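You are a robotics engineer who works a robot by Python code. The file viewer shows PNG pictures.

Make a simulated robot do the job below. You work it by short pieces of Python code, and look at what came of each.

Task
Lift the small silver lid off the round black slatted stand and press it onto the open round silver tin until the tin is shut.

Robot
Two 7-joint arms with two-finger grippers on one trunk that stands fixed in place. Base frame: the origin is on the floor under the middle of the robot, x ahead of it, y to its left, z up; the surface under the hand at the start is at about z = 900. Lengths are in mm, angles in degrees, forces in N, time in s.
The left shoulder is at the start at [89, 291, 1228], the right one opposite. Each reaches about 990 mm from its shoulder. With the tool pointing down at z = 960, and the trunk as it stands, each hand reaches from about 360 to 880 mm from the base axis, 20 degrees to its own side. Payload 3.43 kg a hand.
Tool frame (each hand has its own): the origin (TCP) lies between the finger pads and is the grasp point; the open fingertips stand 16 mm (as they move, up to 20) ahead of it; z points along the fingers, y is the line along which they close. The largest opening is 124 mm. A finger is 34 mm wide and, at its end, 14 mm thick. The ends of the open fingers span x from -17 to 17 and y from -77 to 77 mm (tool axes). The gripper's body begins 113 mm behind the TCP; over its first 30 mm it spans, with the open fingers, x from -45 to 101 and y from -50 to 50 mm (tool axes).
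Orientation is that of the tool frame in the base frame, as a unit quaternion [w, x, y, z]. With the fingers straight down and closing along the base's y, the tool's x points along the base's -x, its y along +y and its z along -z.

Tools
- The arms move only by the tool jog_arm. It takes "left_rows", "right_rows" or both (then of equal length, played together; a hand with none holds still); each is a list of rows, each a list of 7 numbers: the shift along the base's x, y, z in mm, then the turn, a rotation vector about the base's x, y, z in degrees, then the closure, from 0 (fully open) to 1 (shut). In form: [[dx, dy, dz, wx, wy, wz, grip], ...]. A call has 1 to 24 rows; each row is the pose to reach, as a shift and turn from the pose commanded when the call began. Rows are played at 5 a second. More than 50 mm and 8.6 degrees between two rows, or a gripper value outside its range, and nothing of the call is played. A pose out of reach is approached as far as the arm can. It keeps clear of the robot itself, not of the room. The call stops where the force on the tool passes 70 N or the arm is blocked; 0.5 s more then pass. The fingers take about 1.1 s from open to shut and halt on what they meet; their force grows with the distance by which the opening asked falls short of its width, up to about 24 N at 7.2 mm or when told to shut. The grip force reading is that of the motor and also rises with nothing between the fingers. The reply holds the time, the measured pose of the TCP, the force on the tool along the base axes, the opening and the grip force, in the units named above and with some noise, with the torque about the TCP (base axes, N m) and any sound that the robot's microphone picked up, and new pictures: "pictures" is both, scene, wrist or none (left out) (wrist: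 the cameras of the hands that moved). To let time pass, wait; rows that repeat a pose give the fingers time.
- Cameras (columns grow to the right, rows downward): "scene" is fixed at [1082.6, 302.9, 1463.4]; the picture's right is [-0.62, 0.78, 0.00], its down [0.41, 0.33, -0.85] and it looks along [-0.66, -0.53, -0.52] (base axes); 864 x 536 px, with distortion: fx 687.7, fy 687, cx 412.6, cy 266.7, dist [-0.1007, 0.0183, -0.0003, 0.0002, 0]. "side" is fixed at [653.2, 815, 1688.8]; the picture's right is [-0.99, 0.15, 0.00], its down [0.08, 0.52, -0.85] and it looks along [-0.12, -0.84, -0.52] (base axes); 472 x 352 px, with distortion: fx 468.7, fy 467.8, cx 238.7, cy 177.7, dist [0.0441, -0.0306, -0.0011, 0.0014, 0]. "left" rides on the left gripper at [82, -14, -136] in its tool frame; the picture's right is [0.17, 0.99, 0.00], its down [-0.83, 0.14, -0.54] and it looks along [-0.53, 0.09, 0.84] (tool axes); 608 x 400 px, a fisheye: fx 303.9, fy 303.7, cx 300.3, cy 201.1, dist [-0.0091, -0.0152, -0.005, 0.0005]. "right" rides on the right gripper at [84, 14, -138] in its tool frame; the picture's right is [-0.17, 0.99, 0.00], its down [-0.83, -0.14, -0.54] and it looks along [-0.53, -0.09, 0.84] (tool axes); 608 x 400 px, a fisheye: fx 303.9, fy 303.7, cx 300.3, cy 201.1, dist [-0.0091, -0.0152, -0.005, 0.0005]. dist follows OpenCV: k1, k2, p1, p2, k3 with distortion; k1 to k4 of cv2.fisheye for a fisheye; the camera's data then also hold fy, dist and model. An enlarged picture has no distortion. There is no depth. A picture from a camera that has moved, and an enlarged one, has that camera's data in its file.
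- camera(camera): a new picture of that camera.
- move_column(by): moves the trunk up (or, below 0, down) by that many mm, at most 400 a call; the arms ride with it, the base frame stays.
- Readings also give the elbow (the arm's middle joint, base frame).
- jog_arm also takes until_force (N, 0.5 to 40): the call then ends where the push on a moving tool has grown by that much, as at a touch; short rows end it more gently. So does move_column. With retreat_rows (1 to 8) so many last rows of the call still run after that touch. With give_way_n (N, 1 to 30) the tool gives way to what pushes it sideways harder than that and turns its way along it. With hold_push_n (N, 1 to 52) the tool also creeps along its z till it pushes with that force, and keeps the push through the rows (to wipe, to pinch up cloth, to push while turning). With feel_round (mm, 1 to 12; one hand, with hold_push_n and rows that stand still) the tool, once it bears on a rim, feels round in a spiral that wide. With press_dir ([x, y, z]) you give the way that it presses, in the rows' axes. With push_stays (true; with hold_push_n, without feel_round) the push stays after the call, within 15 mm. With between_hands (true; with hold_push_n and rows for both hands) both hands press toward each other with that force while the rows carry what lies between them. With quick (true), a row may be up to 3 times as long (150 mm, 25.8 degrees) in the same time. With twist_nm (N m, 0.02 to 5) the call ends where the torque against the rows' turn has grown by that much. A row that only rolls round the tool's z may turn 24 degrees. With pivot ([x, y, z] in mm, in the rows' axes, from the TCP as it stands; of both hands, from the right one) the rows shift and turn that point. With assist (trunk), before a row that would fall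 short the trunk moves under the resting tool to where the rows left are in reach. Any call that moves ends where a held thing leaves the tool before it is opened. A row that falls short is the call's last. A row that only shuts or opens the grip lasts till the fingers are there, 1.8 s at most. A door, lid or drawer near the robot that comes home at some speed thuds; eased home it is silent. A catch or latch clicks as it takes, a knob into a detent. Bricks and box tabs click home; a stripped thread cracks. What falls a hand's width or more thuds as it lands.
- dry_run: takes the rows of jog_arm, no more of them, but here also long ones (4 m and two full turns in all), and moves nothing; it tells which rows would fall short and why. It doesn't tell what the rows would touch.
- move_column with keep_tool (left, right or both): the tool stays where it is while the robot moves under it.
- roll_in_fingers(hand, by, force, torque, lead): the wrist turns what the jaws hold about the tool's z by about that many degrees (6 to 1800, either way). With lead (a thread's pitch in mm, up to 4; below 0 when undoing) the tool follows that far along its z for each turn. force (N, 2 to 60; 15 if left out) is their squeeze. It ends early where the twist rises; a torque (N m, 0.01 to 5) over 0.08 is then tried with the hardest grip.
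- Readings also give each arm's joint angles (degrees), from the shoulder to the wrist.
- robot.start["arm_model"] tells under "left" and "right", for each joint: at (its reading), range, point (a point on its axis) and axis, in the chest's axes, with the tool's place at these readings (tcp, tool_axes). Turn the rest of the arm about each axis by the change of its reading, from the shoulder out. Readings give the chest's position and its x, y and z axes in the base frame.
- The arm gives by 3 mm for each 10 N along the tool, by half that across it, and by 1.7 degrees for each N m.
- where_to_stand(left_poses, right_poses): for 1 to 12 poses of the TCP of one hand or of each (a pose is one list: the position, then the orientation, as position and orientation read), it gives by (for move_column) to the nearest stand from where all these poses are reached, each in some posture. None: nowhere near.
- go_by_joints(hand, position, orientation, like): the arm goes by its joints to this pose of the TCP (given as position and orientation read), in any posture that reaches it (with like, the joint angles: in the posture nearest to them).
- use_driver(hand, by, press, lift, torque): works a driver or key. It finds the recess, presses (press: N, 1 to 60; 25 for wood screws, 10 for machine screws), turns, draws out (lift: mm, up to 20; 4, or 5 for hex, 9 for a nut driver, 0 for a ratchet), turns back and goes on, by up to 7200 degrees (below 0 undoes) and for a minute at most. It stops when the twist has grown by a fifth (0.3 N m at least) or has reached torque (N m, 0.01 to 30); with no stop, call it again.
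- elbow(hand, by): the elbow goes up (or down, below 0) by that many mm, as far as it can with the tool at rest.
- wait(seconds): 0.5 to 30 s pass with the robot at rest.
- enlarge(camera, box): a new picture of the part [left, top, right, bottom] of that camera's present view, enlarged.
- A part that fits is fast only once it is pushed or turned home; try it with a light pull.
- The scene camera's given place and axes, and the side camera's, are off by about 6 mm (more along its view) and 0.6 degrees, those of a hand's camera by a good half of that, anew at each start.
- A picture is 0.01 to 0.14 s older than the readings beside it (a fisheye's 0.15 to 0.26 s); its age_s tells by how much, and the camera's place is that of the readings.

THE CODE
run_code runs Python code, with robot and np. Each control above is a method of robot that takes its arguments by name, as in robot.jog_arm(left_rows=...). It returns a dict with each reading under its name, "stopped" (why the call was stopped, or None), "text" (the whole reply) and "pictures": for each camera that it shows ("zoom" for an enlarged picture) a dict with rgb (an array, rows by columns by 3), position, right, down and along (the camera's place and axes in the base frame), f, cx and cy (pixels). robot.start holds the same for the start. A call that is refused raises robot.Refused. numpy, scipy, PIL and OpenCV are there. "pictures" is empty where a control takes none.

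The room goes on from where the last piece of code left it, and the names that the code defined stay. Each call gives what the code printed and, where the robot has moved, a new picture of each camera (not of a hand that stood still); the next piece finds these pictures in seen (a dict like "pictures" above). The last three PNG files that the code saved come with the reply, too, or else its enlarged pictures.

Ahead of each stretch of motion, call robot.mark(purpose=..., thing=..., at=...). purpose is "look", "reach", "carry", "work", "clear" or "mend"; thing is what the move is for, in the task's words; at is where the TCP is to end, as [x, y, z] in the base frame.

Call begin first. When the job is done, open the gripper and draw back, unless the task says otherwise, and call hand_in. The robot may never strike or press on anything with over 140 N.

Request:
begin()

```text
The code runs in /workdir/runs/start0.
time_s: 0.0
left_position: [345.6, 78.5, 1216.0]
left_orientation: [0.0, 0.0, 1.0, 0.0]
left_force: [0.2, 0.0, 0.6]
left_ft_torque: [0.02, 0.03, 0.02]
left_gripper_width: 123.9
left_finger_force: 0.1
left_joint angles: [168.7, 16.7, -80.4, 120.1, -83.4, 50.1, -159.5]
left_elbow: [341.9, 370.8, 1508.6]
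right_position: [530.2, -346.6, 1179.5]
right_orientation: [0.0, 0.0, 1.0, 0.0]
right_force: [1.0, -0.1, 0.2]
right_ft_torque: [0.03, 0.01, -0.01]
right_gripper_width: 124.1
right_finger_force: 0.1
right_joint angles: [3.4, 146.7, 42.2, 103.0, -74.3, 45.3, 144.4]
right_elbow: [269.8, -484.9, 1515.1]
trunk travel left (down, up): [-384.0, 207.0]
chest position: [70.7, 0.3, 1238.5]
chest axes: [[0.8506, 0.0002, -0.5258], [-0.0002, 1.0, 0.0], [0.5258, 0.0001, 0.8506]]
at 0 s; pictures: scene, right, left, side
```

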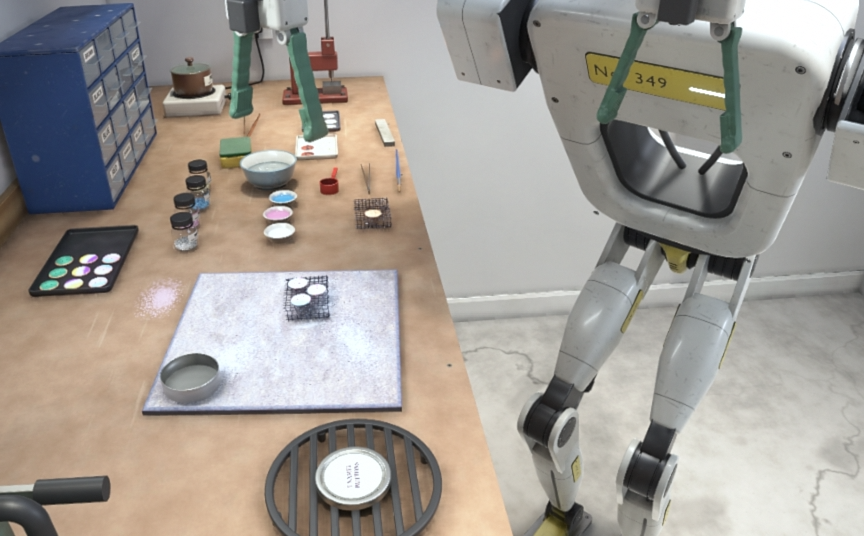

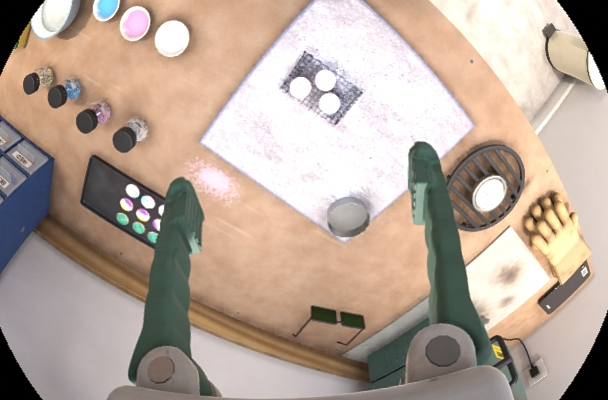

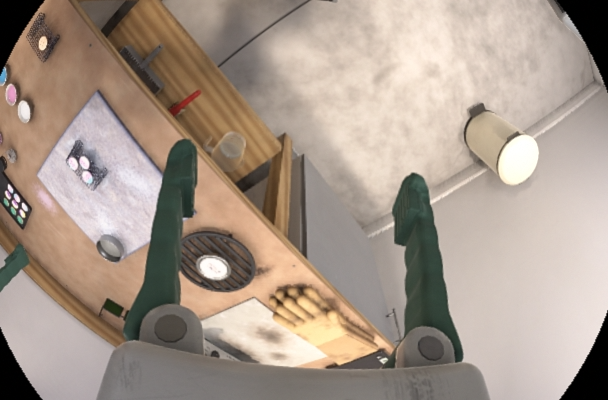

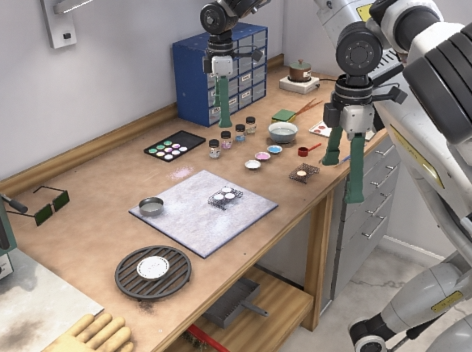

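```python
import json
print(robot.start.keys())
print(robot.start['text'] if 'text' in robot.start else '')
for k,v in robot.start['pictures'].items():
    print(k,{a:(b if a!='rgb' else b.shape) for a,b in v.items()})
print(robot.start['arm_model'])
from PIL import Image
Z={}
def zoom(name,cam,box):
    r=robot.enlarge(camera=cam,box=box)
    p=r['pictures']['zoom']; Z[name]=p
    Image.fromarray(p['rgb']).save(name+'.png')
    print(name,{a:(b if a!='rgb' else b.shape) for a,b in p.items()})
    return p
zoom('s_lid','scene',[283,420,423,536])
zoom('s_tin','scene',[130,325,250,425])
zoom('d_all','side',[105,185,215,305])
```

```text
dict_keys(['stopped', 'text', 'time_s', 'left_position', 'left_orientation', 'left_force', 'left_ft_torque', 'left_gripper_width', 'left_finger_force', 'left_joint angles', 'left_elbow', 'right_position', 'right_orientation', 'right_force', 'right_ft_torque', 'right_gripper_width', 'right_finger_force', 'right_joint angles', 'right_elbow', 'trunk travel left (down, up)', 'chest position', 'chest axes', 'pictures', 'arm_model'])
time_s: 0.0
left_position: [345.6, 78.5, 1216.0]
left_orientation: [0.0, 0.0, 1.0, 0.0]
left_force: [0.2, 0.0, 0.6]
left_ft_torque: [0.02, 0.03, 0.02]
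left_gripper_width: 123.9
left_finger_force: 0.1
left_joint angles: [168.7, 16.7, -80.4, 120.1, -83.4, 50.1, -159.5]
left_elbow: [341.9, 370.8, 1508.6]
right_position: [530.2, -346.6, 1179.5]
right_orientation: [0.0, 0.0, 1.0, 0.0]
right_force: [1.0, -0.1, 0.2]
right_ft_torque: [0.03, 0.01, -0.01]
right_gripper_width: 124.1
right_finger_force: 0.1
right_joint angles: [3.4, 146.7, 42.2, 103.0, -74.3, 45.3, 144.4]
right_elbow: [269.8, -484.9, 1515.1]
trunk travel left (down, up): [-384.0, 207.0]
chest position: [70.7, 0.3, 1238.5]
chest axes: [[0.8506, 0.0002, -0.5258], [-0.0002, 1.0, 0.0], [0.5258, 0.0001, 0.8506]]
scene {'position': array([1082.6,  302.9, 1463.4]), 'right': array([-0.625 ,  0.7806,  0.    ]), 'down': array([ 0.4092,  0.3276, -0.8516]), 'along': array([-0.6648, -0.5323, -0.5241]), 'f': 687.7, 'cx': 412.6, 'cy': 266.7, 'fy': 687.0, 'dist': array([-0.1007,  0.0183, -0.0003,  0.0002,  0.    ]), 'model': 'radial', 'age_s': 0.043, 'rgb': (536, 864, 3)}
right {'position': array([ 444.4, -331.8, 1318.2]), 'right': array([1.665e-01, 9.860e-01, 9.000e-04]), 'down': array([ 0.8298, -0.1407,  0.54  ]), 'along': array([ 0.5326, -0.0892, -0.8416]), 'f': 303.9, 'cx': 300.3, 'cy': 201.1, 'fy': 303.7, 'dist': array([-0.0091, -0.0152, -0.005 ,  0.0005]), 'model': 'fisheye', 'age_s': 0.212, 'rgb': (400, 608, 3)}
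left {'position': array([ 264.1,   64.3, 1351.7]), 'right': array([-1.658e-01,  9.861e-01, -6.000e-04]), 'down': array([0.8303, 0.1398, 0.5395]), 'along': array([ 0.5322,  0.089 , -0.842 ]), 'f': 303.9, 'cx': 300.3, 'cy': 201.1, 'fy': 303.7, 'dist': array([-0.0091, -0.0152, -0.005 ,  0.0005]), 'model': 'fisheye', 'age_s': 0.205, 'rgb': (400, 608, 3)}
side {'position': array([ 653.2,  815. , 1688.8]), 'right': array([-0.9893,  0.1462,  0.    ]), 'down': array([ 0.0765,  0.5174, -0.8523]), 'along': array([-0.1246, -0.8432, -0.523 ]), 'f': 468.7, 'cx': 238.7, 'cy': 177.7, 'fy': 467.8, 'dist': array([ 0.0441, -0.0306, -0.0011,  0.0014,  0.    ]), 'model': 'radial', 'age_s': 0.094, 'rgb': (352, 472, 3)}
{'left': {'at': [168.7, 16.73, -80.41, 120.11, -83.42, 50.08, -159.49], 'range': [[-66.0, 170.0], [-23.0, 147.0], [-147.0, 147.0], [2.0, 144.0], [-84.0, 84.0], [-115.0, 115.0], [-172.0, 172.0]], 'point': [[20.0, 216.0, 0.0], [20.0, 291.0, 0.0], [41.7, 324.2, 108.4], [88.8, 371.4, 371.4], [40.7, 99.9, 346.9], [116.8, 78.3, 333.3], [145.7, 78.3, 286.5]], 'axis': [[0.0, -1.0, 0.0], [-0.9806, 0.0, 0.196], [-0.1877, -0.2878, -0.9391], [0.9763, -0.1596, -0.1462], [-0.1083, 0.2248, -0.9684], [0.2981, 0.9366, 0.1841], [-0.5255, 0.0001, 0.8508]], 'slides': [False, False, False, False, False, False, False], 'tcp': [245.6, 78.3, 124.9], 'tool_axes': [[-0.8508, 0.0, -0.5255], [0.0, 1.0, 0.0], [0.5255, -0.0001, -0.8508]]}, 'right': {'at': [3.38, 146.68, 42.23, 102.95, -74.25, 45.29, 144.4], 'range': [[-66.0, 170.0], [-23.0, 147.0], [-147.0, 147.0], [2.0, 144.0], [-84.0, 84.0], [-115.0, 115.0], [-172.0, 172.0]], 'point': [[20.0, -216.1, 0.0], [20.0, -291.0, 0.0], [14.3, -354.4, 96.3], [24.1, -484.3, 334.2], [222.9, -313.2, 422.3], [292.1, -346.4, 398.7], [321.0, -346.4, 351.9]], 'axis': [[0.0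, -1.0, 0.0], [-0.9983, 0.0, -0.059], [-0.0493, -0.5494, 0.8341], [-0.6949, 0.6187, 0.3664], [0.1127, -0.4095, 0.9053], [0.495, 0.8132, 0.3062], [0.5261, 0.0001, -0.8504]], 'slides': [False, False, False, False, False, False, False], 'tcp': [421.0, -346.3, 190.4], 'tool_axes': [[-0.8504, -0.0001, -0.5261], [-0.0001, 1.0, 0.0], [0.5261, 0.0001, -0.8504]]}}
s_lid {'position': array([1082.6,  302.9, 1463.4]), 'right': array([-0.625 ,  0.7806,  0.    ]), 'down': array([ 0.4092,  0.3276, -0.8516]), 'along': array([-0.6648, -0.5323, -0.5241]), 'f': 3063.5, 'cx': 702.9, 'cy': -687.5, 'age_s': 0.043, 'rgb': (538, 864, 3)}
s_tin {'position': array([1082.6,  302.9, 1463.4]), 'right': array([-0.625 ,  0.7806,  0.    ]), 'down': array([ 0.4092,  0.3276, -0.8516]), 'along': array([-0.6648, -0.5323, -0.5241]), 'f': 3574.6, 'cx': 1608.9, 'cy': -305.4, 'age_s': 0.043, 'rgb': (538, 864, 3)}
d_all {'position': array([ 653.2,  815. , 1688.8]), 'right': array([-0.9893,  0.1462,  0.    ]), 'down': array([ 0.0765,  0.5174, -0.8523]), 'along': array([-0.1246, -0.8432, -0.523 ]), 'f': 1371.1, 'cx': 465.7, 'cy': -21.5, 'age_s': 0.094, 'rgb': (351, 472, 3)}
at 0 s; pictures: s_lid.png, s_tin.png, d_all.png
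```

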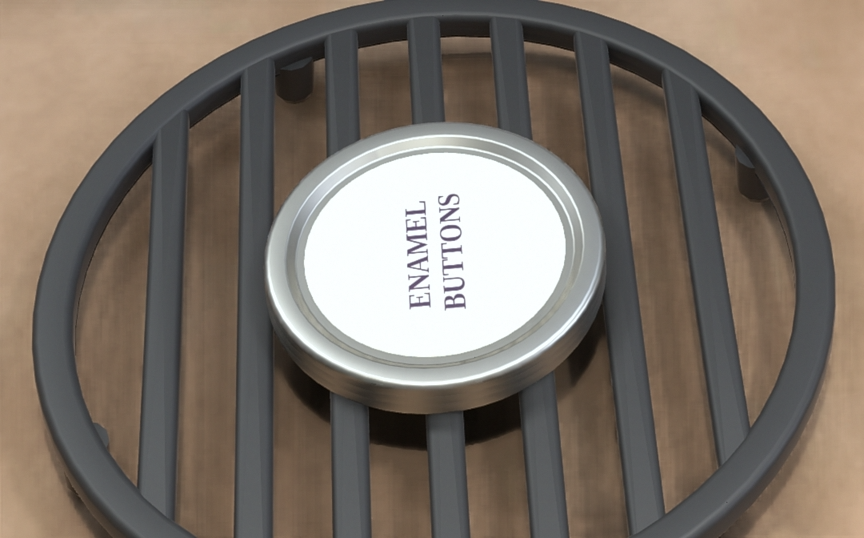

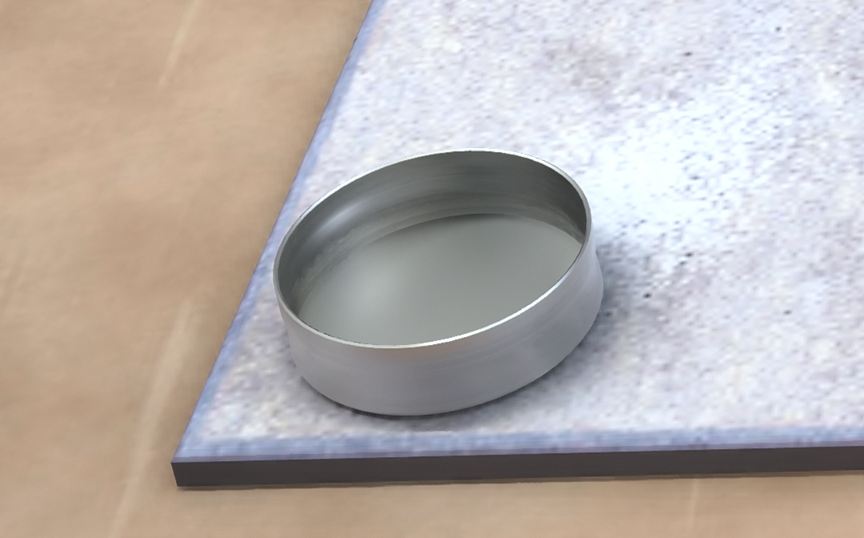

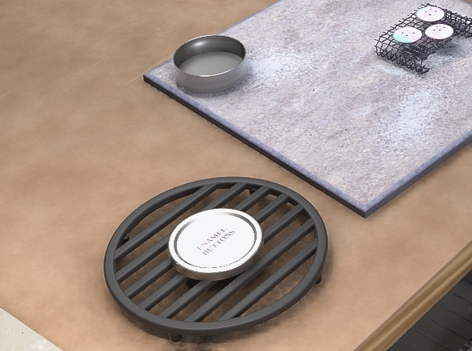

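```python
zoom('d_lid','side',[122,244,184,290])
zoom('d_tin','side',[122,185,182,230])
zoom('r_tin','right',[308,187,388,247])
```

```text
d_lid {'position': array([ 653.2,  815. , 1688.8]), 'right': array([-0.9893,  0.1462,  0.    ]), 'down': array([ 0.0765,  0.5174, -0.8523]), 'along': array([-0.1246, -0.8432, -0.523 ]), 'f': 3570.8, 'cx': 887.5, 'cy': -505.1, 'age_s': 0.094, 'rgb': (351, 472, 3)}
d_tin {'position': array([ 653.2,  815. , 1688.8]), 'right': array([-0.9893,  0.1462,  0.    ]), 'down': array([ 0.0765,  0.5174, -0.8523]), 'along': array([-0.1246, -0.8432, -0.523 ]), 'f': 3647.4, 'cx': 909.9, 'cy': -57.2, 'age_s': 0.094, 'rgb': (351, 472, 3)}
r_tin {'position': array([ 444.4, -331.8, 1318.2]), 'right': array([1.665e-01, 9.860e-01, 9.000e-04]), 'down': array([ 0.8298, -0.1407,  0.54  ]), 'along': array([ 0.5326, -0.0892, -0.8416]), 'f': 2216.4, 'cx': -56.6, 'cy': 183.0, 'age_s': 0.212, 'rgb': (608, 608, 3)}
at 0 s; pictures: d_lid.png, d_tin.png, r_tin.png
```

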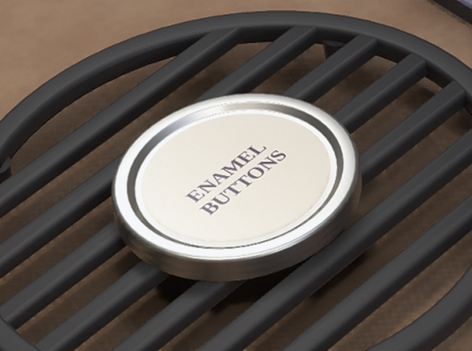

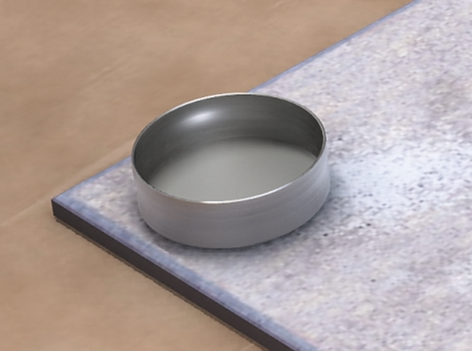

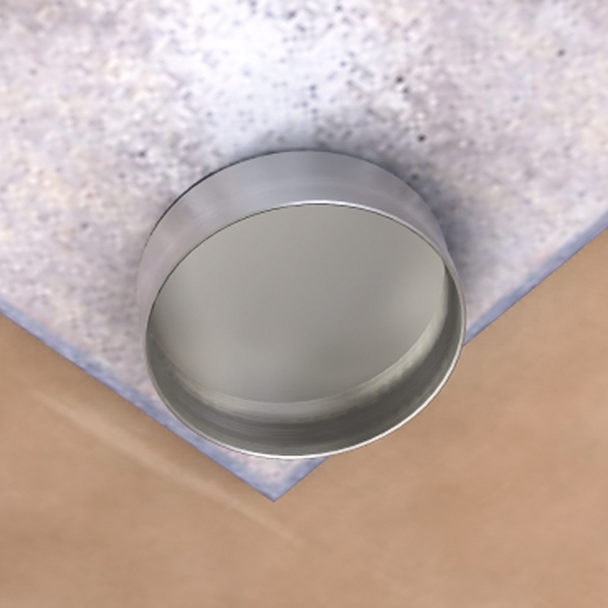

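```python
zoom('r_lid','right',[450,163,530,223])
zoom('l_lid','left',[173,237,253,297])
zoom('l_tin','left',[71,218,151,278])
```

```text
r_lid {'position': array([ 444.4, -331.8, 1318.2]), 'right': array([1.665e-01, 9.860e-01, 9.000e-04]), 'down': array([ 0.8298, -0.1407,  0.54  ]), 'along': array([ 0.5326, -0.0892, -0.8416]), 'f': 1420.5, 'cx': -765.6, 'cy': 352.7, 'age_s': 0.212, 'rgb': (608, 608, 3)}
l_lid {'position': array([ 264.1,   64.3, 1351.7]), 'right': array([-1.658e-01,  9.861e-01, -6.000e-04]), 'down': array([0.8303, 0.1398, 0.5395]), 'along': array([ 0.5322,  0.089 , -0.842 ]), 'f': 1983.8, 'cx': 920.7, 'cy': -161.9, 'age_s': 0.205, 'rgb': (608, 608, 3)}
l_tin {'position': array([ 264.1,   64.3, 1351.7]), 'right': array([-1.658e-01,  9.861e-01, -6.000e-04]), 'down': array([0.8303, 0.1398, 0.5395]), 'along': array([ 0.5322,  0.089 , -0.842 ]), 'f': 1344.8, 'cx': 1330.6, 'cy': 39.8, 'age_s': 0.205, 'rgb': (608, 608, 3)}
at 0 s; pictures: r_lid.png, l_lid.png, l_tin.png
```

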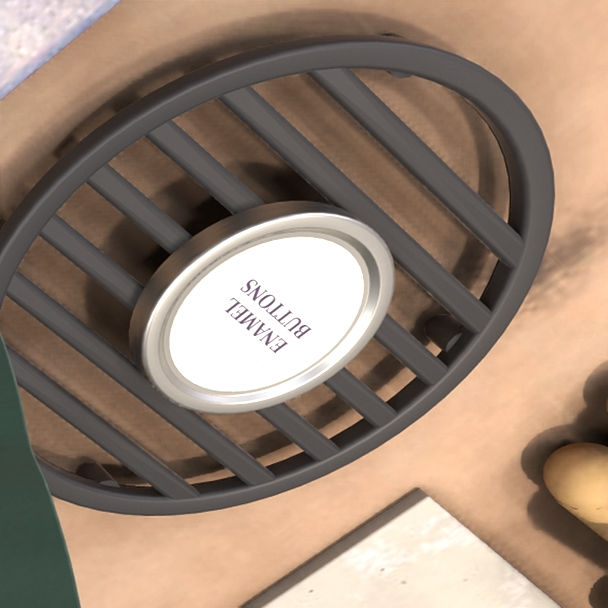

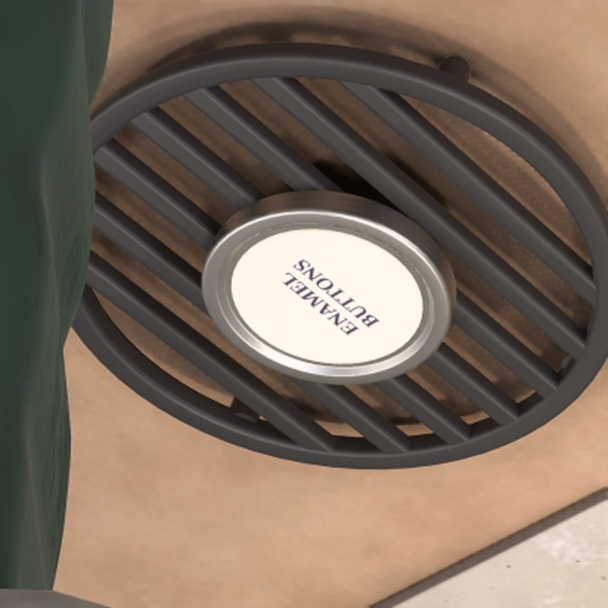

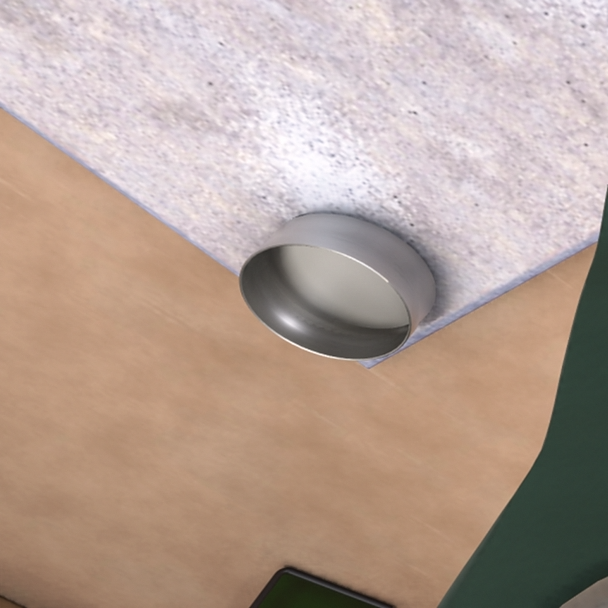

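```python
import cv2
from scipy.optimize import least_squares
from scipy.spatial.transform import Rotation as Rot
def ray(p,u,v):
    d=p['along']+p['right']*(u-p['cx'])/p['f']+p['down']*(v-p['cy'])/p.get('fy',p['f'])
    return d/np.linalg.norm(d)
def proj(p,X):
    X=np.atleast_2d(X)-p['position']
    z=X@p['along']
    return np.stack([p['cx']+p['f']*(X@p['right'])/z,p['cy']+p.get('fy',p['f'])*(X@p['down'])/z],1)
def onz(p,u,v,z):
    d=ray(p,u,v); return p['position']+d*(z-p['position'][2])/d[2]
def tri(obs):
    A=np.zeros((3,3));b=np.zeros(3)
    for n,u,v in obs:
        p=Z[n];d=ray(p,u,v);M=np.eye(3)-np.outer(d,d);A+=M;b+=M@p['position']
    X=np.linalg.solve(A,b)
    res=[np.round((np.eye(3)-np.outer(ray(Z[n],u,v),ray(Z[n],u,v)))@(Z[n]['position']-X),1) for n,u,v in obs]
    return X,res
tin_pts={'s_tin':[(274,274),(290,230),(340,186),(400,159),(470,149),(530,156),(575,183),(591,222),(575,265),(530,305),(470,335),(400,347),(340,341),(290,313)],
'd_tin':[(132,158),(145,128),(180,105),(235,93),(280,97),(315,115),(327,140),(315,166),(280,189),(220,203),(175,198),(143,182)],
'r_tin':[(145,340),(160,285),(200,240),(260,210),(320,201),(380,210),(430,240),(458,280),(466,320),(452,370),(410,420),(350,451),(290,459),(230,448),(180,418),(153,378)],
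'l_tin':[(239,280),(250,257),(300,244),(350,257),(390,283),(411,325),(400,348),(355,360),(300,346),(255,313)]}
lab_pts={'s_lid':[(304,262),(320,209),(370,167),(440,152),(500,163),(548,197),(566,246),(550,296),(500,340),(430,357),(365,344),(320,308)],
'r_lid':[(169,342),(190,295),(240,255),(310,236),(355,250),(370,282),(350,330),(300,372),(230,392),(185,379)],
'l_lid':[(231,283),(250,245),(310,229),(370,243),(410,275),(424,312),(405,349),(345,365),(285,351),(245,320)]}
def cfit(P):
    A=np.c_[2*P[:,:2],np.ones(len(P))];s=np.linalg.lstsq(A,(P[:,:2]**2).sum(1),rcond=None)[0]
    r=np.sqrt(s[2]+s[0]**2+s[1]**2)
    return s[0],s[1],r,np.std(np.hypot(P[:,0]-s[0],P[:,1]-s[1]))
def fitc(pts,z0):
    obs=[]
    for n,ps in pts.items():
        P=np.array([onz(Z[n],u,v,z0) for u,v in ps]);c=cfit(P)
        uv=proj(Z[n],[c[0],c[1],z0])[0];obs.append((n,*uv))
    X,res=tri(obs);print(X,res)
    for n,ps in pts.items():
        P=np.array([onz(Z[n],u,v,X[2]) for u,v in ps]);print(n,np.round(cfit(P),2))
    return X
tinX=fitc(tin_pts,920)
lidX=fitc(lab_pts,920)
print(onz(Z['d_lid'],235,179,lidX[2]))
print('board corner top',tri([('s_tin',172,462),('d_tin',52,200),('r_tin',275,501),('l_tin',369,368)]))
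```

```text
[ 746.75710036 -304.43379165  922.77915149] [array([ 8. , -3.4, -1. ]), array([-7.7, -3.7,  4.6]), array([0.3, 3.1, 0.5]), array([-0.6,  4. , -4.1])]
s_tin [ 7.5542e+02 -3.0665e+02  3.5040e+01  1.7000e-01]
d_tin [ 7.3949e+02 -3.1474e+02  3.5470e+01  1.7000e-01]
r_tin [ 7.4747e+02 -3.0130e+02  3.5450e+01  1.4000e-01]
l_tin [ 7.4151e+02 -2.9703e+02  3.4230e+01  3.0000e-01]
[740.91682112 -41.34415914 916.32902774] [array([ 3.9, -4.3,  0.4]), array([-1. ,  4.6,  2.7]), array([-2.9, -0.3, -3. ])]
s_lid [ 7.4462e+02 -4.5860e+01  2.9710e+01  2.5000e-01]
r_lid [ 7.4186e+02 -3.4750e+01  3.0290e+01  5.9000e-01]
l_lid [ 7.3473e+02 -4.0940e+01  2.9050e+01  5.5000e-01]
[732.92835346 -52.58946304 916.32902774]
board corner top (array([ 814.08304138, -313.96539838,  899.24161363]), [array([ 8.3, -2.9, -0.6]), array([-8. , -4. ,  4.1]), array([0.7, 3. , 0.7]), array([-0.9,  3.8, -4.3])])
at 0 s; pictures: none, as the robot has not moved
```

```python
zoom('s_fing','scene',[215,70,345,155])
zoom('r_fL','right',[140,170,230,260])
zoom('r_fR','right',[380,135,470,225])
r=robot.dry_run(right_rows=[[210,305,-160,0,0,0,0.2],[210,305,-245,0,0,0,0.2],[210,305,-200,0,0,0,0.2],[217,44,-200,0,0,0,0.2],[217,44,-250,0,0,0,0.2]])
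print(r['text'])
```

```text
s_fing {'position': array([1082.6,  302.9, 1463.4]), 'right': array([-0.625 ,  0.7806,  0.    ]), 'down': array([ 0.4092,  0.3276, -0.8516]), 'along': array([-0.6648, -0.5323, -0.5241]), 'f': 4203.0, 'cx': 1253.3, 'cy': 1223.2, 'age_s': 0.043, 'rgb': (538, 864, 3)}
r_fL {'position': array([ 444.4, -331.8, 1318.2]), 'right': array([1.665e-01, 9.860e-01, 9.000e-04]), 'down': array([ 0.8298, -0.1407,  0.54  ]), 'along': array([ 0.5326, -0.0892, -0.8416]), 'f': 1696.8, 'cx': 1008.1, 'cy': 215.1, 'age_s': 0.212, 'rgb': (608, 608, 3)}
r_fR {'position': array([ 444.4, -331.8, 1318.2]), 'right': array([1.665e-01, 9.860e-01, 9.000e-04]), 'down': array([ 0.8298, -0.1407,  0.54  ]), 'along': array([ 0.5326, -0.0892, -0.8416]), 'f': 1633.7, 'cx': -439.6, 'cy': 435.2, 'age_s': 0.212, 'rgb': (608, 608, 3)}
right hand would fall short: row 1, 2, 3, 4, 5 (row 1: joint 2, 5 at its end (1 is at the shoulder); short by 347.0 mm and 0.0 degrees; another posture of the arm reaches the last pose; with assist the robot looks for a place from which the rows are in reach)
at 0 s; pictures: scene, side, s_fing.png, r_fL.png, r_fR.png
```

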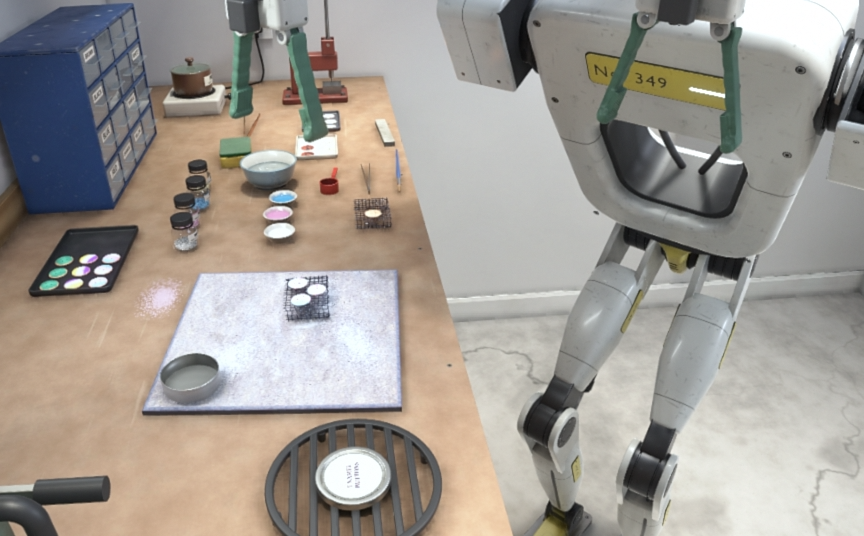

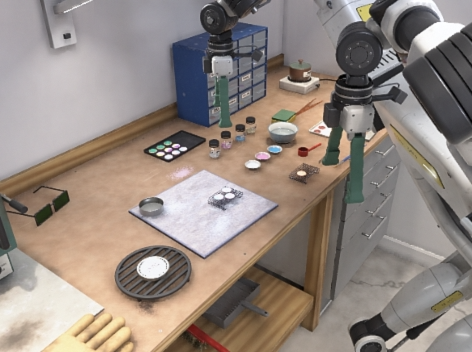

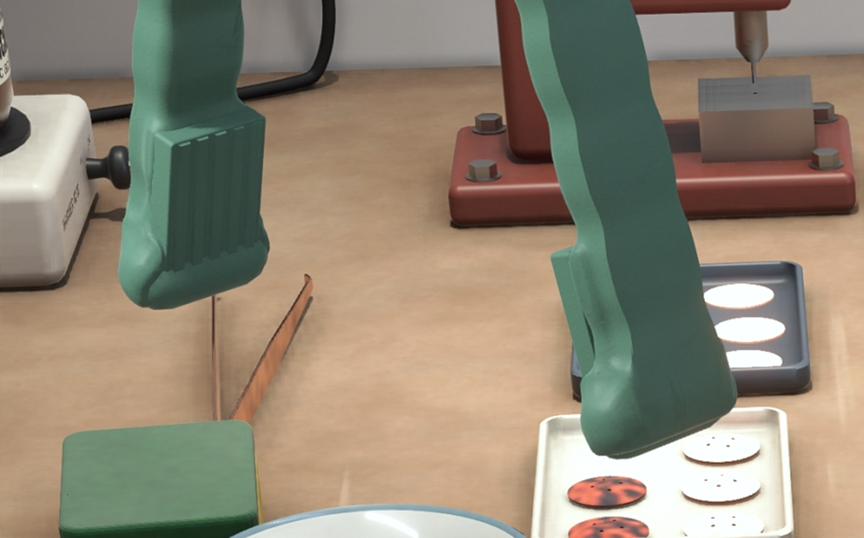

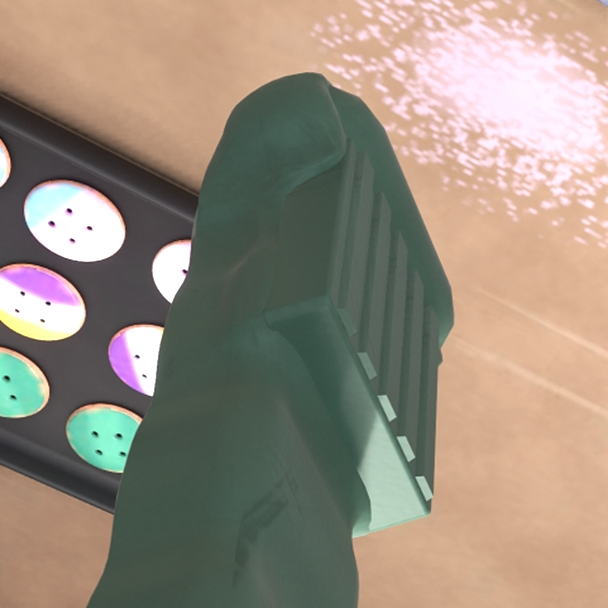

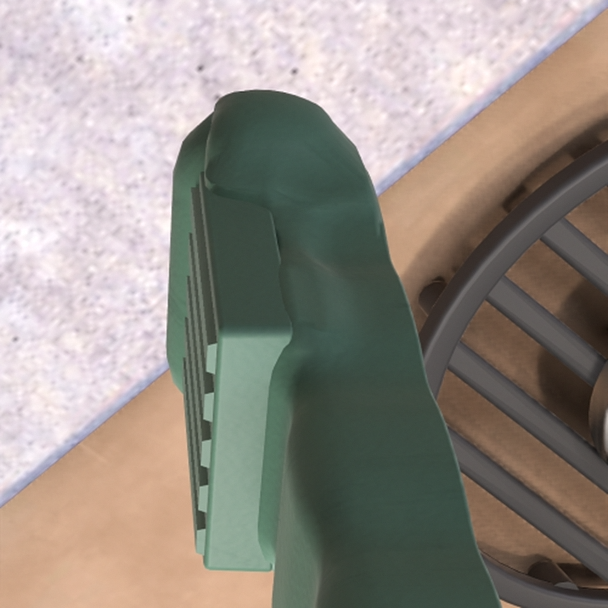

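```python
S=robot.start
L0=np.array(S['left_position']);R0=np.array(S['right_position'])
W=np.array([[740,-42,1020],[740,-42,935],[740,-42,975],[747,-303,975],[747,-303,925]])
for hand,P0 in (('right',R0),('left',L0)):
    for yaw in (-90,-60,-30,0,30,60,90):
        rows=[[*(w-P0),0,0,yaw,0.2] for w in W]
        try:
            r=robot.dry_run(**{hand+'_rows':rows}); print(hand,yaw,r['text'])
        except robot.Refused as e: print(hand,yaw,'refused',e)
def q_of(yaw):
    q=(Rot.from_euler('z',yaw,degrees=True)*Rot.from_quat([0,1,0,0])).as_quat();return [q[3],q[0],q[1],q[2]]
print(robot.where_to_stand(right_poses=[[*map(float,w),*q_of(0)] for w in W])['text'])
print(robot.where_to_stand(left_poses=[[*map(float,w),*q_of(0)] for w in W])['text'])
```

```text
right -90 right hand would fall short: row 1, 2, 3, 4, 5 (row 1: joint 2, 5 at its end (1 is at the shoulder); short by 343.0 mm and 77.0 degrees; another posture of the arm reaches the last pose; with assist the robot looks for a place from which the rows are in reach)
right -60 right hand would fall short: row 1, 2, 3, 4, 5 (row 1: joint 2, 5 at its end (1 is at the shoulder); short by 346.0 mm and 52.0 degrees; another posture of the arm reaches the last pose; with assist the robot looks for a place from which the rows are in reach)
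right -30 right hand would fall short: row 1, 2, 3, 4, 5 (row 1: joint 2, 5 at its end (1 is at the shoulder); short by 346.0 mm and 25.0 degrees; another posture of the arm reaches the last pose; with assist the robot looks for a place from which the rows are in reach)
right 0 right hand would fall short: row 1, 2, 3, 4, 5 (row 1: joint 2, 5 at its end (1 is at the shoulder); short by 346.0 mm and 0.0 degrees; another posture of the arm reaches the last pose; with assist the robot looks for a place from which the rows are in reach)
right 30 right hand would fall short: row 1, 2, 3, 4, 5 (row 1: joint 2, 5 at its end (1 is at the shoulder); short by 346.0 mm and 25.0 degrees; another posture of the arm reaches the last pose; with assist the robot looks for a place from which the rows are in reach)
right 60 right hand would fall short: row 1, 2, 3, 4, 5 (row 1: joint 2, 5 at its end (1 is at the shoulder); short by 346.0 mm and 52.0 degrees; another posture of the arm reaches the last pose; with assist the robot looks for a place from which the rows are in reach)
right 90 right hand would fall short: row 1, 2, 3, 4, 5 (row 1: joint 2, 5 at its end (1 is at the shoulder); short by 343.0 mm and 77.0 degrees; another posture of the arm reaches the last pose; with assist the robot looks for a place from which the rows are in reach)
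left -90 left hand would fall short: row 1, 2, 3, 4, 5 (row 1: joint 1, 7 at its end (1 is at the shoulder); short by 411.0 mm and 82.0 degrees; no clear posture reaches the last pose from here; with assist the robot looks for a place from which the rows are in reach)
left -60 left hand would fall short: row 1, 2, 3, 4, 5 (row 1: joint 1, 7 at its end (1 is at the shoulder); short by 398.0 mm and 52.0 degrees; no clear posture reaches the last pose from here; with assist the robot looks for a place from which the rows are in reach)
left -30 left hand would fall short: row 1, 2, 3, 4, 5 (row 1: joint 1, 7 at its end (1 is at the shoulder); short by 374.0 mm and 25.0 degrees; no clear posture reaches the last pose from here; with assist the robot looks for a place from which the rows are in reach)
left 0 left hand would fall short: row 1, 2, 3, 4, 5 (row 1: joint 1, 7 at its end (1 is at the shoulder); short by 309.0 mm and 0.0 degrees; no clear posture reaches the last pose from here; with assist the robot looks for a place from which the rows are in reach)
left 30 left hand would fall short: row 1, 2, 3, 4, 5 (row 1: the arm would meet the robot's body; short by 183.0 mm and 12.0 degrees; no clear posture reaches the last pose from here; with assist the robot looks for a place from which the rows are in reach)
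left 60 left hand would fall short: row 1, 2, 3, 4, 5 (row 1: the arm would meet the robot's body; short by 160.0 mm and 21.0 degrees; no clear posture reaches the last pose from here; with assist the robot looks for a place from which the rows are in reach)
left 90 left hand would fall short: row 1, 2, 3, 4, 5 (row 1: the arm would meet the robot's body; short by 153.0 mm and 31.0 degrees; no clear posture reaches the last pose from here; with assist the robot looks for a place from which the rows are in reach)
by: None
by: None
at 0 s; pictures: scene, side
```

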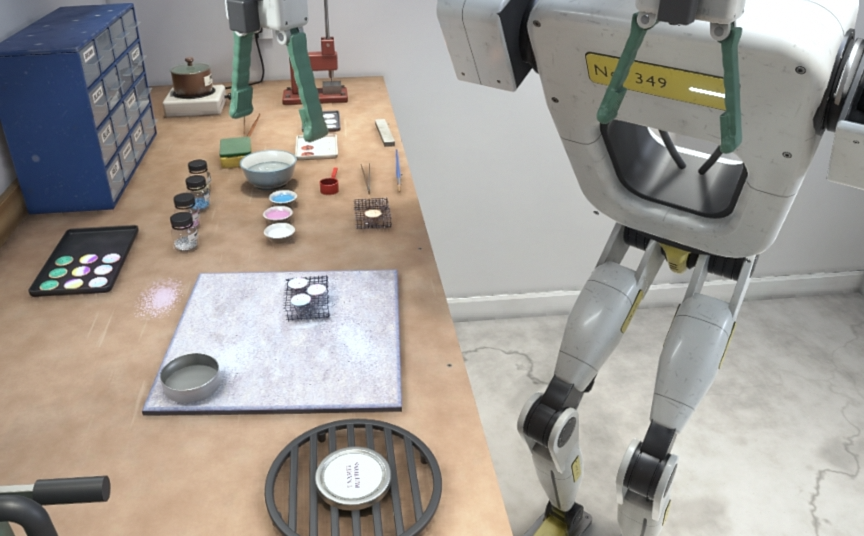

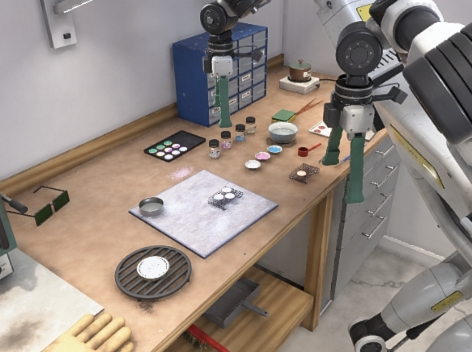

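```python
AM=S['arm_model']
CP=np.array(S['chest position']);CA=np.array(S['chest axes']).T  # columns = axes
def fk(hand,q,cp=None,ca=None,full=False):
    cp=CP if cp is None else cp; ca=CA if ca is None else ca
    m=AM[hand];R=np.eye(3);t=np.zeros(3);pts=[];axs=[]
    for i in range(7):
        a=np.array(m['axis'][i]);a=a/np.linalg.norm(a);p=np.array(m['point'][i])
        pts.append(cp+ca@(R@p+t));axs.append(ca@R@a)
        Ri=Rot.from_rotvec(a*np.radians(q[i]-m['at'][i])).as_matrix()
        t=R@(p-Ri@p)+t;R=R@Ri
    P=cp+ca@(R@np.array(m['tcp'])+t);T=ca@R@np.array(m['tool_axes']).T
    return (P,T,np.array(pts),np.array(axs)) if full else (P,T)
for h in ('left','right'):
    P,T,pts,axs=fk(h,AM[h]['at'],full=True);print(h,P.round(1),T.round(2),pts.round(0))
for w in W:
    print(w,[ (yaw,robot.where_to_stand(right_poses=[[*map(float,w),*q_of(yaw)]])['text']) for yaw in (-45,0,45,90)])
```

```text
left [ 345.3   78.7 1215.6] [[-1. -0. -0.]
 [-0.  1. -0.]
 [ 0.  0. -1.]] [[  88.  216. 1228.]
 [  88.  291. 1228.]
 [ 163.  325. 1309.]
 [ 341.  372. 1508.]
 [ 288.  100. 1512.]
 [ 345.   79. 1461.]
 [ 345.   79. 1406.]]
right [ 529.  -345.9 1179.1] [[-1. -0.  0.]
 [-0.  1.  0.]
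 [-0.  0. -1.]] [[  88. -216. 1228.]
 [  88. -291. 1228.]
 [ 134. -354. 1313.]
 [ 267. -484. 1510.]
 [ 482. -313. 1481.]
 [ 529. -346. 1424.]
 [ 529. -346. 1369.]]
[ 740  -42 1020] [(-45, 'by: None'), (0, 'by: None'), (45, 'by: None'), (90, 'by: None')]
[740 -42 935] [(-45, 'by: 0.0'), (0, 'by: 0.0'), (45, 'by: 0.0'), (90, 'by: -100.0')]
[740 -42 975] [(-45, 'by: 0.0'), (0, 'by: 0.0'), (45, 'by: None'), (90, 'by: 0.0')]
[ 747 -303  975] [(-45, 'by: -100.0'), (0, 'by: -100.0'), (45, 'by: -100.0'), (90, 'by: -100.0')]
[ 747 -303  925] [(-45, 'by: -200.0'), (0, 'by: -200.0'), (45, 'by: -200.0'), (90, 'by: -200.0')]
at 0 s; pictures: scene, side
```

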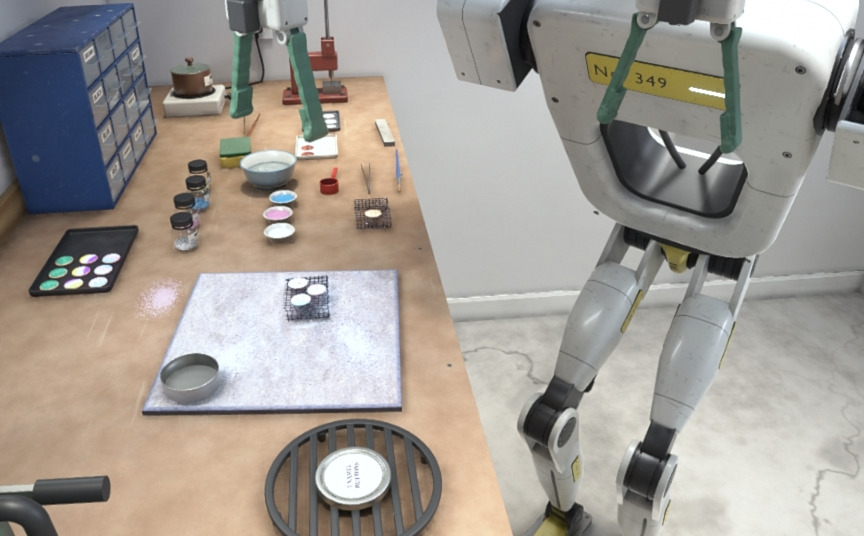

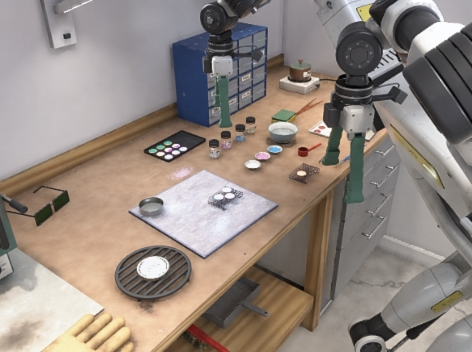

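```python
def Td(yaw): return (Rot.from_euler('z',yaw,degrees=True)*Rot.from_quat([0,1,0,0])).as_matrix()
def jac(hand,q,**k):
    P,T,pts,axs=fk(hand,q,full=True,**k)
    J=np.zeros((6,7))
    for i in range(7):
        J[:3,i]=np.cross(axs[i],P-pts[i])*np.pi/180;J[3:,i]=axs[i]*5
    return P,T,J,pts
def ik(hand,Pt,Tt,q0,it=60,**k):
    rg=np.array(AM[hand]['range']);q=np.array(q0,float)
    for _ in range(it):
        P,T,J,pts=jac(hand,q,**k)
        e=np.r_[Pt-P,5*np.degrees(Rot.from_matrix(Tt@T.T).as_rotvec())]
        if np.linalg.norm(e)<0.1:break
        act=np.ones(7,bool)
        for _2 in range(3):
            Ja=J*act
            dq=Ja.T@np.linalg.solve(Ja@Ja.T+0.05*np.eye(6),e)
            bad=((q>=rg[:,1]-1e-6)&(dq>0))|((q<=rg[:,0]+1e-6)&(dq<0))
            if not bad.any():break
            act&=~bad
        dq*=min(1,20/np.abs(dq).max())
        q=np.clip(q+dq,rg[:,0],rg[:,1])
    return q,np.linalg.norm(e),pts
rng=np.random.default_rng(0)
rg=np.array(AM['right']['range'])
import time
t0=time.time()
for w in W[[0,1,4]]:
    sols=[]
    for i in range(50):
        q,e,pts=ik('right',w,Td(0),rng.uniform(rg[:,0],rg[:,1]),it=40)
        if e<0.5: sols.append((q,pts[3]))
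    sols.sort(key=lambda s:s[1][2])
    print(w,len(sols))
    for q,el in sols: print('  ',q.round(0),el.round(0),'margin',np.minimum(q-rg[:,0],rg[:,1]-q).min().round(0))
print(time.time()-t0)
```

```text
[ 740  -42 1020] 3
   [ 114.  -23.  -26.   19.   65. -115.  -37.] [ 437. -127. 1211.] margin 0.0
   [ 114.  -23.  -26.   19.   65. -115.  -37.] [ 437. -127. 1211.] margin 0.0
   [ 115.  -18.   19.   16.  -66. -113.   79.] [ 458. -183. 1218.] margin 2.0
[740 -42 935] 17
   [  93.  -18.  -10.   49.    1. -112.   20.] [ 420. -164. 1078.] margin 3.0
   [  93.  -19.   -9.   49.   -3. -112.   23.] [ 420. -164. 1079.] margin 3.0
   [  93.  -18.  -12.   49.    5. -112.   17.] [ 421. -164. 1079.] margin 3.0
   [  93.  -18.  -12.   49.    5. -112.   17.] [ 421. -164. 1079.] margin 3.0
   [  93.  -19.   -8.   49.   -6. -112.   25.] [ 420. -163. 1079.] margin 3.0
   [  93.  -18.  -13.   49.    7. -112.   15.] [ 421. -164. 1079.] margin 3.0
   [  93.  -19.   -6.   49.  -10. -112.   29.] [ 421. -163. 1080.] margin 3.0
   [  93.  -19.   -6.   49.  -11. -112.   29.] [ 421. -163. 1080.] margin 3.0
   [  93.  -18.  -15.   49.   12. -112.   11.] [ 422. -164. 1081.] margin 3.0
   [  93.  -18.  -15.   49.   12. -112.   11.] [ 422. -164. 1081.] margin 3.0
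   [  93.  -19.   -4.   48.  -14. -112.   32.] [ 421. -163. 1081.] margin 3.0
   [  93.  -18.  -17.   48.   18. -112.    7.] [ 423. -164. 1083.] margin 3.0
   [  97.  -18.  -23.   42.   39. -112.  -11.] [ 427. -158. 1101.] margin 3.0
   [ 104.  -23.  -22.   24.   62. -106.  -33.] [ 431. -131. 1152.] margin 0.0
   [ 105.  -23.  -21.   24.   62. -106.  -33.] [ 431. -130. 1154.] margin 0.0
   [ 105.  -23.  -21.   23.   62. -106.  -33.] [ 431. -130. 1155.] margin 0.0
   [ 105.  -23.  -21.   23.   62. -106.  -33.] [ 431. -130. 1155.] margin 0.0
[ 747 -303  925] 9
   [ 128.  -10.  111.   35.   84.   20. -114.] [ 470. -251. 1262.] margin 0.0
   [ 128.   13. -111.   35.  -84.   20.  112.] [ 469. -345. 1262.] margin 0.0
   [ 128.  -10.  111.   35.   84.   20. -115.] [ 470. -251. 1262.] margin 0.0
   [ 129.  -10.  113.   36.   83.   22. -116.] [ 470. -250. 1264.] margin 1.0
   [ 129.  -11.  114.   37.   82.   22. -116.] [ 470. -249. 1265.] margin 2.0
   [ 130.   13. -115.   38.  -82.   23.  115.] [ 468. -347. 1268.] margin 2.0
   [ 132.  -11.  121.   41.   77.   29. -121.] [ 468. -246. 1278.] margin 7.0
   [ 133.   13. -126.   44.  -74.   32.  122.] [ 465. -350. 1286.] margin 10.0
   [ 134.   13. -129.   46.  -72.   34.  124.] [ 464. -351. 1291.] margin 12.0
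3.5055315494537354
at 0 s; pictures: none, as the robot has not moved
```

```python
def enum(hand,w,T,n=150,**k):
    rg=np.array(AM[hand]['range']);sols=[]
    for i in range(n):
        q,e,pts=ik(hand,np.array(w,float),T,rng.uniform(rg[:,0],rg[:,1]),it=35,**k)
        if e<0.5 and all(np.abs(q-s[0]).max()>8 for s in sols): sols.append((q,pts[3]))
    sols.sort(key=lambda s:s[0][2])
    return sols
def show(hand,sols):
    rg=np.array(AM[hand]['range'])
    for q,el in sols: print('  ',q.round(0),el.round(0),'margin',np.minimum(q-rg[:,0],rg[:,1]-q).min().round(0))
t0=time.time()
for w in ([740,-42,940],[747,-303,935]):
    print(w);show('right',enum('right',w,Td(0),300))
print(time.time()-t0)
```

```text
[740, -42, 940]
   [ 100.  -20.  -25.   34.   52. -111.  -23.] [ 431. -148. 1125.] margin 3.0
   [ 105.  -23.  -22.   24.   62. -107.  -33.] [ 432. -131. 1155.] margin 0.0
   [  93.  -18.  -15.   49.   12. -112.   11.] [ 422. -164. 1083.] margin 3.0
   [  93.  -18.  -11.   49.    3. -112.   18.] [ 421. -164. 1081.] margin 3.0
   [  93.  -19.   -5.   49.  -12. -112.   31.] [ 422. -162. 1083.] margin 3.0
   [117. -15.  -4.   4. -65. -87.  80.] [ 461. -191. 1227.] margin 2.0
   [  94.  -20.   -0.   47.  -23. -112.   39.] [ 424. -161. 1088.] margin 3.0
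   [ 110.  -16.    6.   16.  -65. -100.   79.] [ 458. -189. 1182.] margin 7.0
   [  98.  -20.    9.   39.  -46. -112.   59.] [ 434. -165. 1113.] margin 3.0
   [ 102.  -19.   11.   32.  -55. -111.   68.] [ 442. -172. 1132.] margin 4.0
[747, -303, 935]
   [ 142.   11. -147.   55.  -53.   45.  140.] [ 456. -344. 1332.] margin 0.0
   [ 137.   12. -135.   49.  -66.   39.  129.] [ 461. -349. 1309.] margin 12.0
   [ 133.   13. -122.   41.  -78.   29.  119.] [ 465. -349. 1284.] margin 6.0
   [ 130.   12. -113.   36.  -84.   22.  113.] [ 468. -345. 1269.] margin 0.0
   [ 130.  -10.  113.   36.   84.   22. -115.] [ 470. -251. 1269.] margin 0.0
   [ 132.  -11.  121.   41.   79.   29. -120.] [ 468. -247. 1282.] margin 5.0
   [ 135.  -10.  129.   46.   72.   35. -126.] [ 465. -246. 1298.] margin 12.0
   [ 138.  -10.  138.   51.   63.   40. -134.] [ 461. -247. 1315.] margin 9.0
   [ 142.   -8.  147.   56.   52.   45. -143.] [ 457. -252. 1334.] margin 0.0
14.430798292160034
at 0 s; pictures: none, as the robot has not moved
```

```python
def und(p,u,v):
    K=np.array([[p['f'],0,p['cx']],[0,p.get('fy',p['f']),p['cy']],[0,0,1]])
    pt=np.array([[[u,v]]],float)
    if p.get('model')=='fisheye': x=cv2.fisheye.undistortPoints(pt,K,np.array(p['dist']))[0,0]
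    elif 'dist' in p: x=cv2.undistortPoints(pt,K,np.array(p['dist']))[0,0]
    else: x=[(u-p['cx'])/p['f'],(v-p['cy'])/p['f']]
    d=p['along']+p['right']*x[0]+p['down']*x[1];return d/np.linalg.norm(d)
sc=S['pictures']['scene'];sd=S['pictures']['side']
def onplane(p,u,v,ax,val):
    d=und(p,u,v);return p['position']+d*(val-p['position'][ax])/d[ax]
def tri2(obs):
    A=np.zeros((3,3));b=np.zeros(3)
    for p,u,v in obs:
        d=und(p,u,v);M=np.eye(3)-np.outer(d,d);A+=M;b+=M@p['position']
    return np.linalg.solve(A,b)
print('waist',onplane(sc,676,258,1,0))
print('cabinet top corners',tri2([(sc,68,52),(sd,204,50)]),tri2([(sc,132,3),(sd,267,27)]),'base',onplane(sc,112,209,2,893))
print('table edge',onplane(sc,510,530,2,893),onplane(sc,440,290,2,893),onplane(sc,385,78,2,893))
print('back edge',onplane(sd,10,196,2,893),onplane(sd,175,120,2,893))
def quat(T):
    q=Rot.from_matrix(T).as_quat();return [float(q[3]),float(q[0]),float(q[1]),float(q[2])]
sh=np.array([88,-291,1228.])
t0=time.time()
for el in (0,-30,60):
    d=np.array([np.cos(np.radians(el)),0,np.sin(np.radians(el))])
    T=Rot.from_euler('y',-(90+el),degrees=True).as_matrix()@Td(0)
    out=[]
    for dist in (950,980,1010,1050,1100):
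        r=robot.where_to_stand(right_poses=[[*map(float,sh+d*dist),*quat(T)]]);out.append((dist,r['by']))
    print(el,out,time.time()-t0)
```

```text
waist [-103.78268936    0.          796.51205643]
cabinet top corners [ 525.79924466 -929.04082394 1174.16146009] [  235.06572321 -1189.04395652  1185.1710452 ] base [ 550.31031695 -845.85069167  893.        ]
table edge [686.02962583 108.29625285 893.        ] [ 385.49833719 -202.60425214  893.        ] [-406.14917057 -991.60564929  893.        ]
back edge [1165.24216669 -463.61503412  893.        ] [ 653.77129942 -949.20219855  893.        ]
0 [(950, -100.0), (980, None), (1010, None), (1050, None), (1100, None)] 0.2718021869659424
-30 [(950, -200.0), (980, -300.0), (1010, -300.0), (1050, -300.0), (1100, -300.0)] 0.5325214862823486
60 [(950, 200.0), (980, 200.0), (1010, 200.0), (1050, 200.0), (1100, None)] 0.8185338973999023
at 0 s; pictures: scene, side
```

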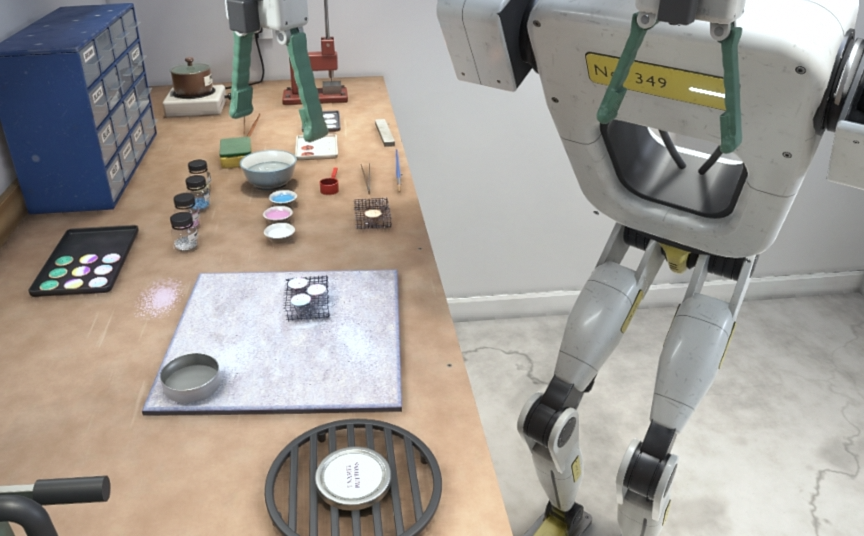

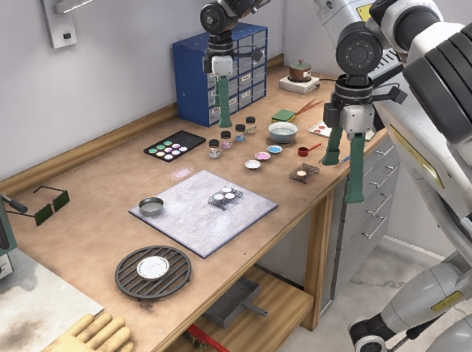

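```python
def wts(ps,Ts):
    if not isinstance(Ts,list): Ts=[Ts]*len(ps)
    r=robot.where_to_stand(right_poses=[[*map(float,p),*quat(T)] for p,T in zip(ps,Ts)]);return r['by']
f=lambda b:'   .' if b is None else '%4d'%b
t0=time.time()
ds=list(range(880,1200,15))
print('   ',''.join('%5d'%d for d in ds))
for el in (-30,-15,0,15,30,45,60,90):
    d=np.array([np.cos(np.radians(el)),0,np.sin(np.radians(el))])
    T=Rot.from_euler('y',-(90+el),degrees=True).as_matrix()@Td(0)
    print('%3d'%el,' '+' '.join(f(wts([sh+d*dist],T)) for dist in ds))
print(time.time()-t0)
xs=list(range(560,860,20))
for y in (-42,-303):
    print('y',y,''.join('%5d'%d for d in xs))
    for z in (1060,1020,980,940,900):
        print('%4d  '%z,' '.join(f(wts([[x,y,z]],Td(0))) for x in xs))
print(time.time()-t0)
```

```text
880  895  910  925  940  955  970  985 1000 1015 1030 1045 1060 1075 1090 1105 1120 1135 1150 1165 1180 1195
-30  -100 -100 -200 -200 -200 -200 -300 -300 -300 -300 -300 -300 -300 -300 -300 -300 -300    .    .    .    .    .
-15  -100 -200 -200 -300 -300 -300 -300 -300 -300 -300 -300 -300    .    .    .    .    .    .    .    .    .    .
  0  -100 -100 -100 -100 -100 -100    .    .    .    .    .    .    .    .    .    .    .    .    .    .    .    .
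 15     0    0    0    0    0    .    .    .    .    .    .    .    .    .    .    .    .    .    .    .    .    .
 30   100  100  100  100  100  100  100    .    .    .    .    .    .    .    .    .    .    .    .    .    .    .
 45   100  100  200  200  200  200  200  200  200    .    .    .    .    .    .    .    .    .    .    .    .    .
 60   100  100  100  200  200  200  200  200  200  200  200  200  200    .    .    .    .    .    .    .    .    .
 90   100  100  100  100  100  200  200  200  200  200  200  200  200  200  200  200  200  200  200    .    .    .
10.867799997329712
y -42   560  580  600  620  640  660  680  700  720  740  760  780  800  820  840
1060      0    0    0    0    0    .    .    .  100    0    .    .    .    .    .
1020      0    0    0    0    0    0    .  100    0    .    .    .    .    .    .
 980      0    0    0    0 -100 -100  100  100    0    .    .    .    .    .    .
 940      0    0    0    0 -100 -100 -100  100    .    0    .    .    .    .    .
 900      0    0    0    0 -100 -200 -200    0    0 -100    .    .    .    .    .
y -303   560  580  600  620  640  660  680  700  720  740  760  780  800  820  840
1060      0    0    0    0    0    0    0    0    0    0    .    0    .    .    .
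1020      0    0    0    0    0    0    0    0    0    0    0    .    .    .    .
 980      0    0    0    0    0    0    0 -100 -100 -100 -100    . -100    .    .
 940      0    0    0    0    0    0    0 -100 -200 -200 -200 -100    .    .    .
 900      0    0    0    0    0    0    0 -100 -200 -200 -200 -200    . -200    .
19.2806339263916
at 0 s; pictures: scene, side
```

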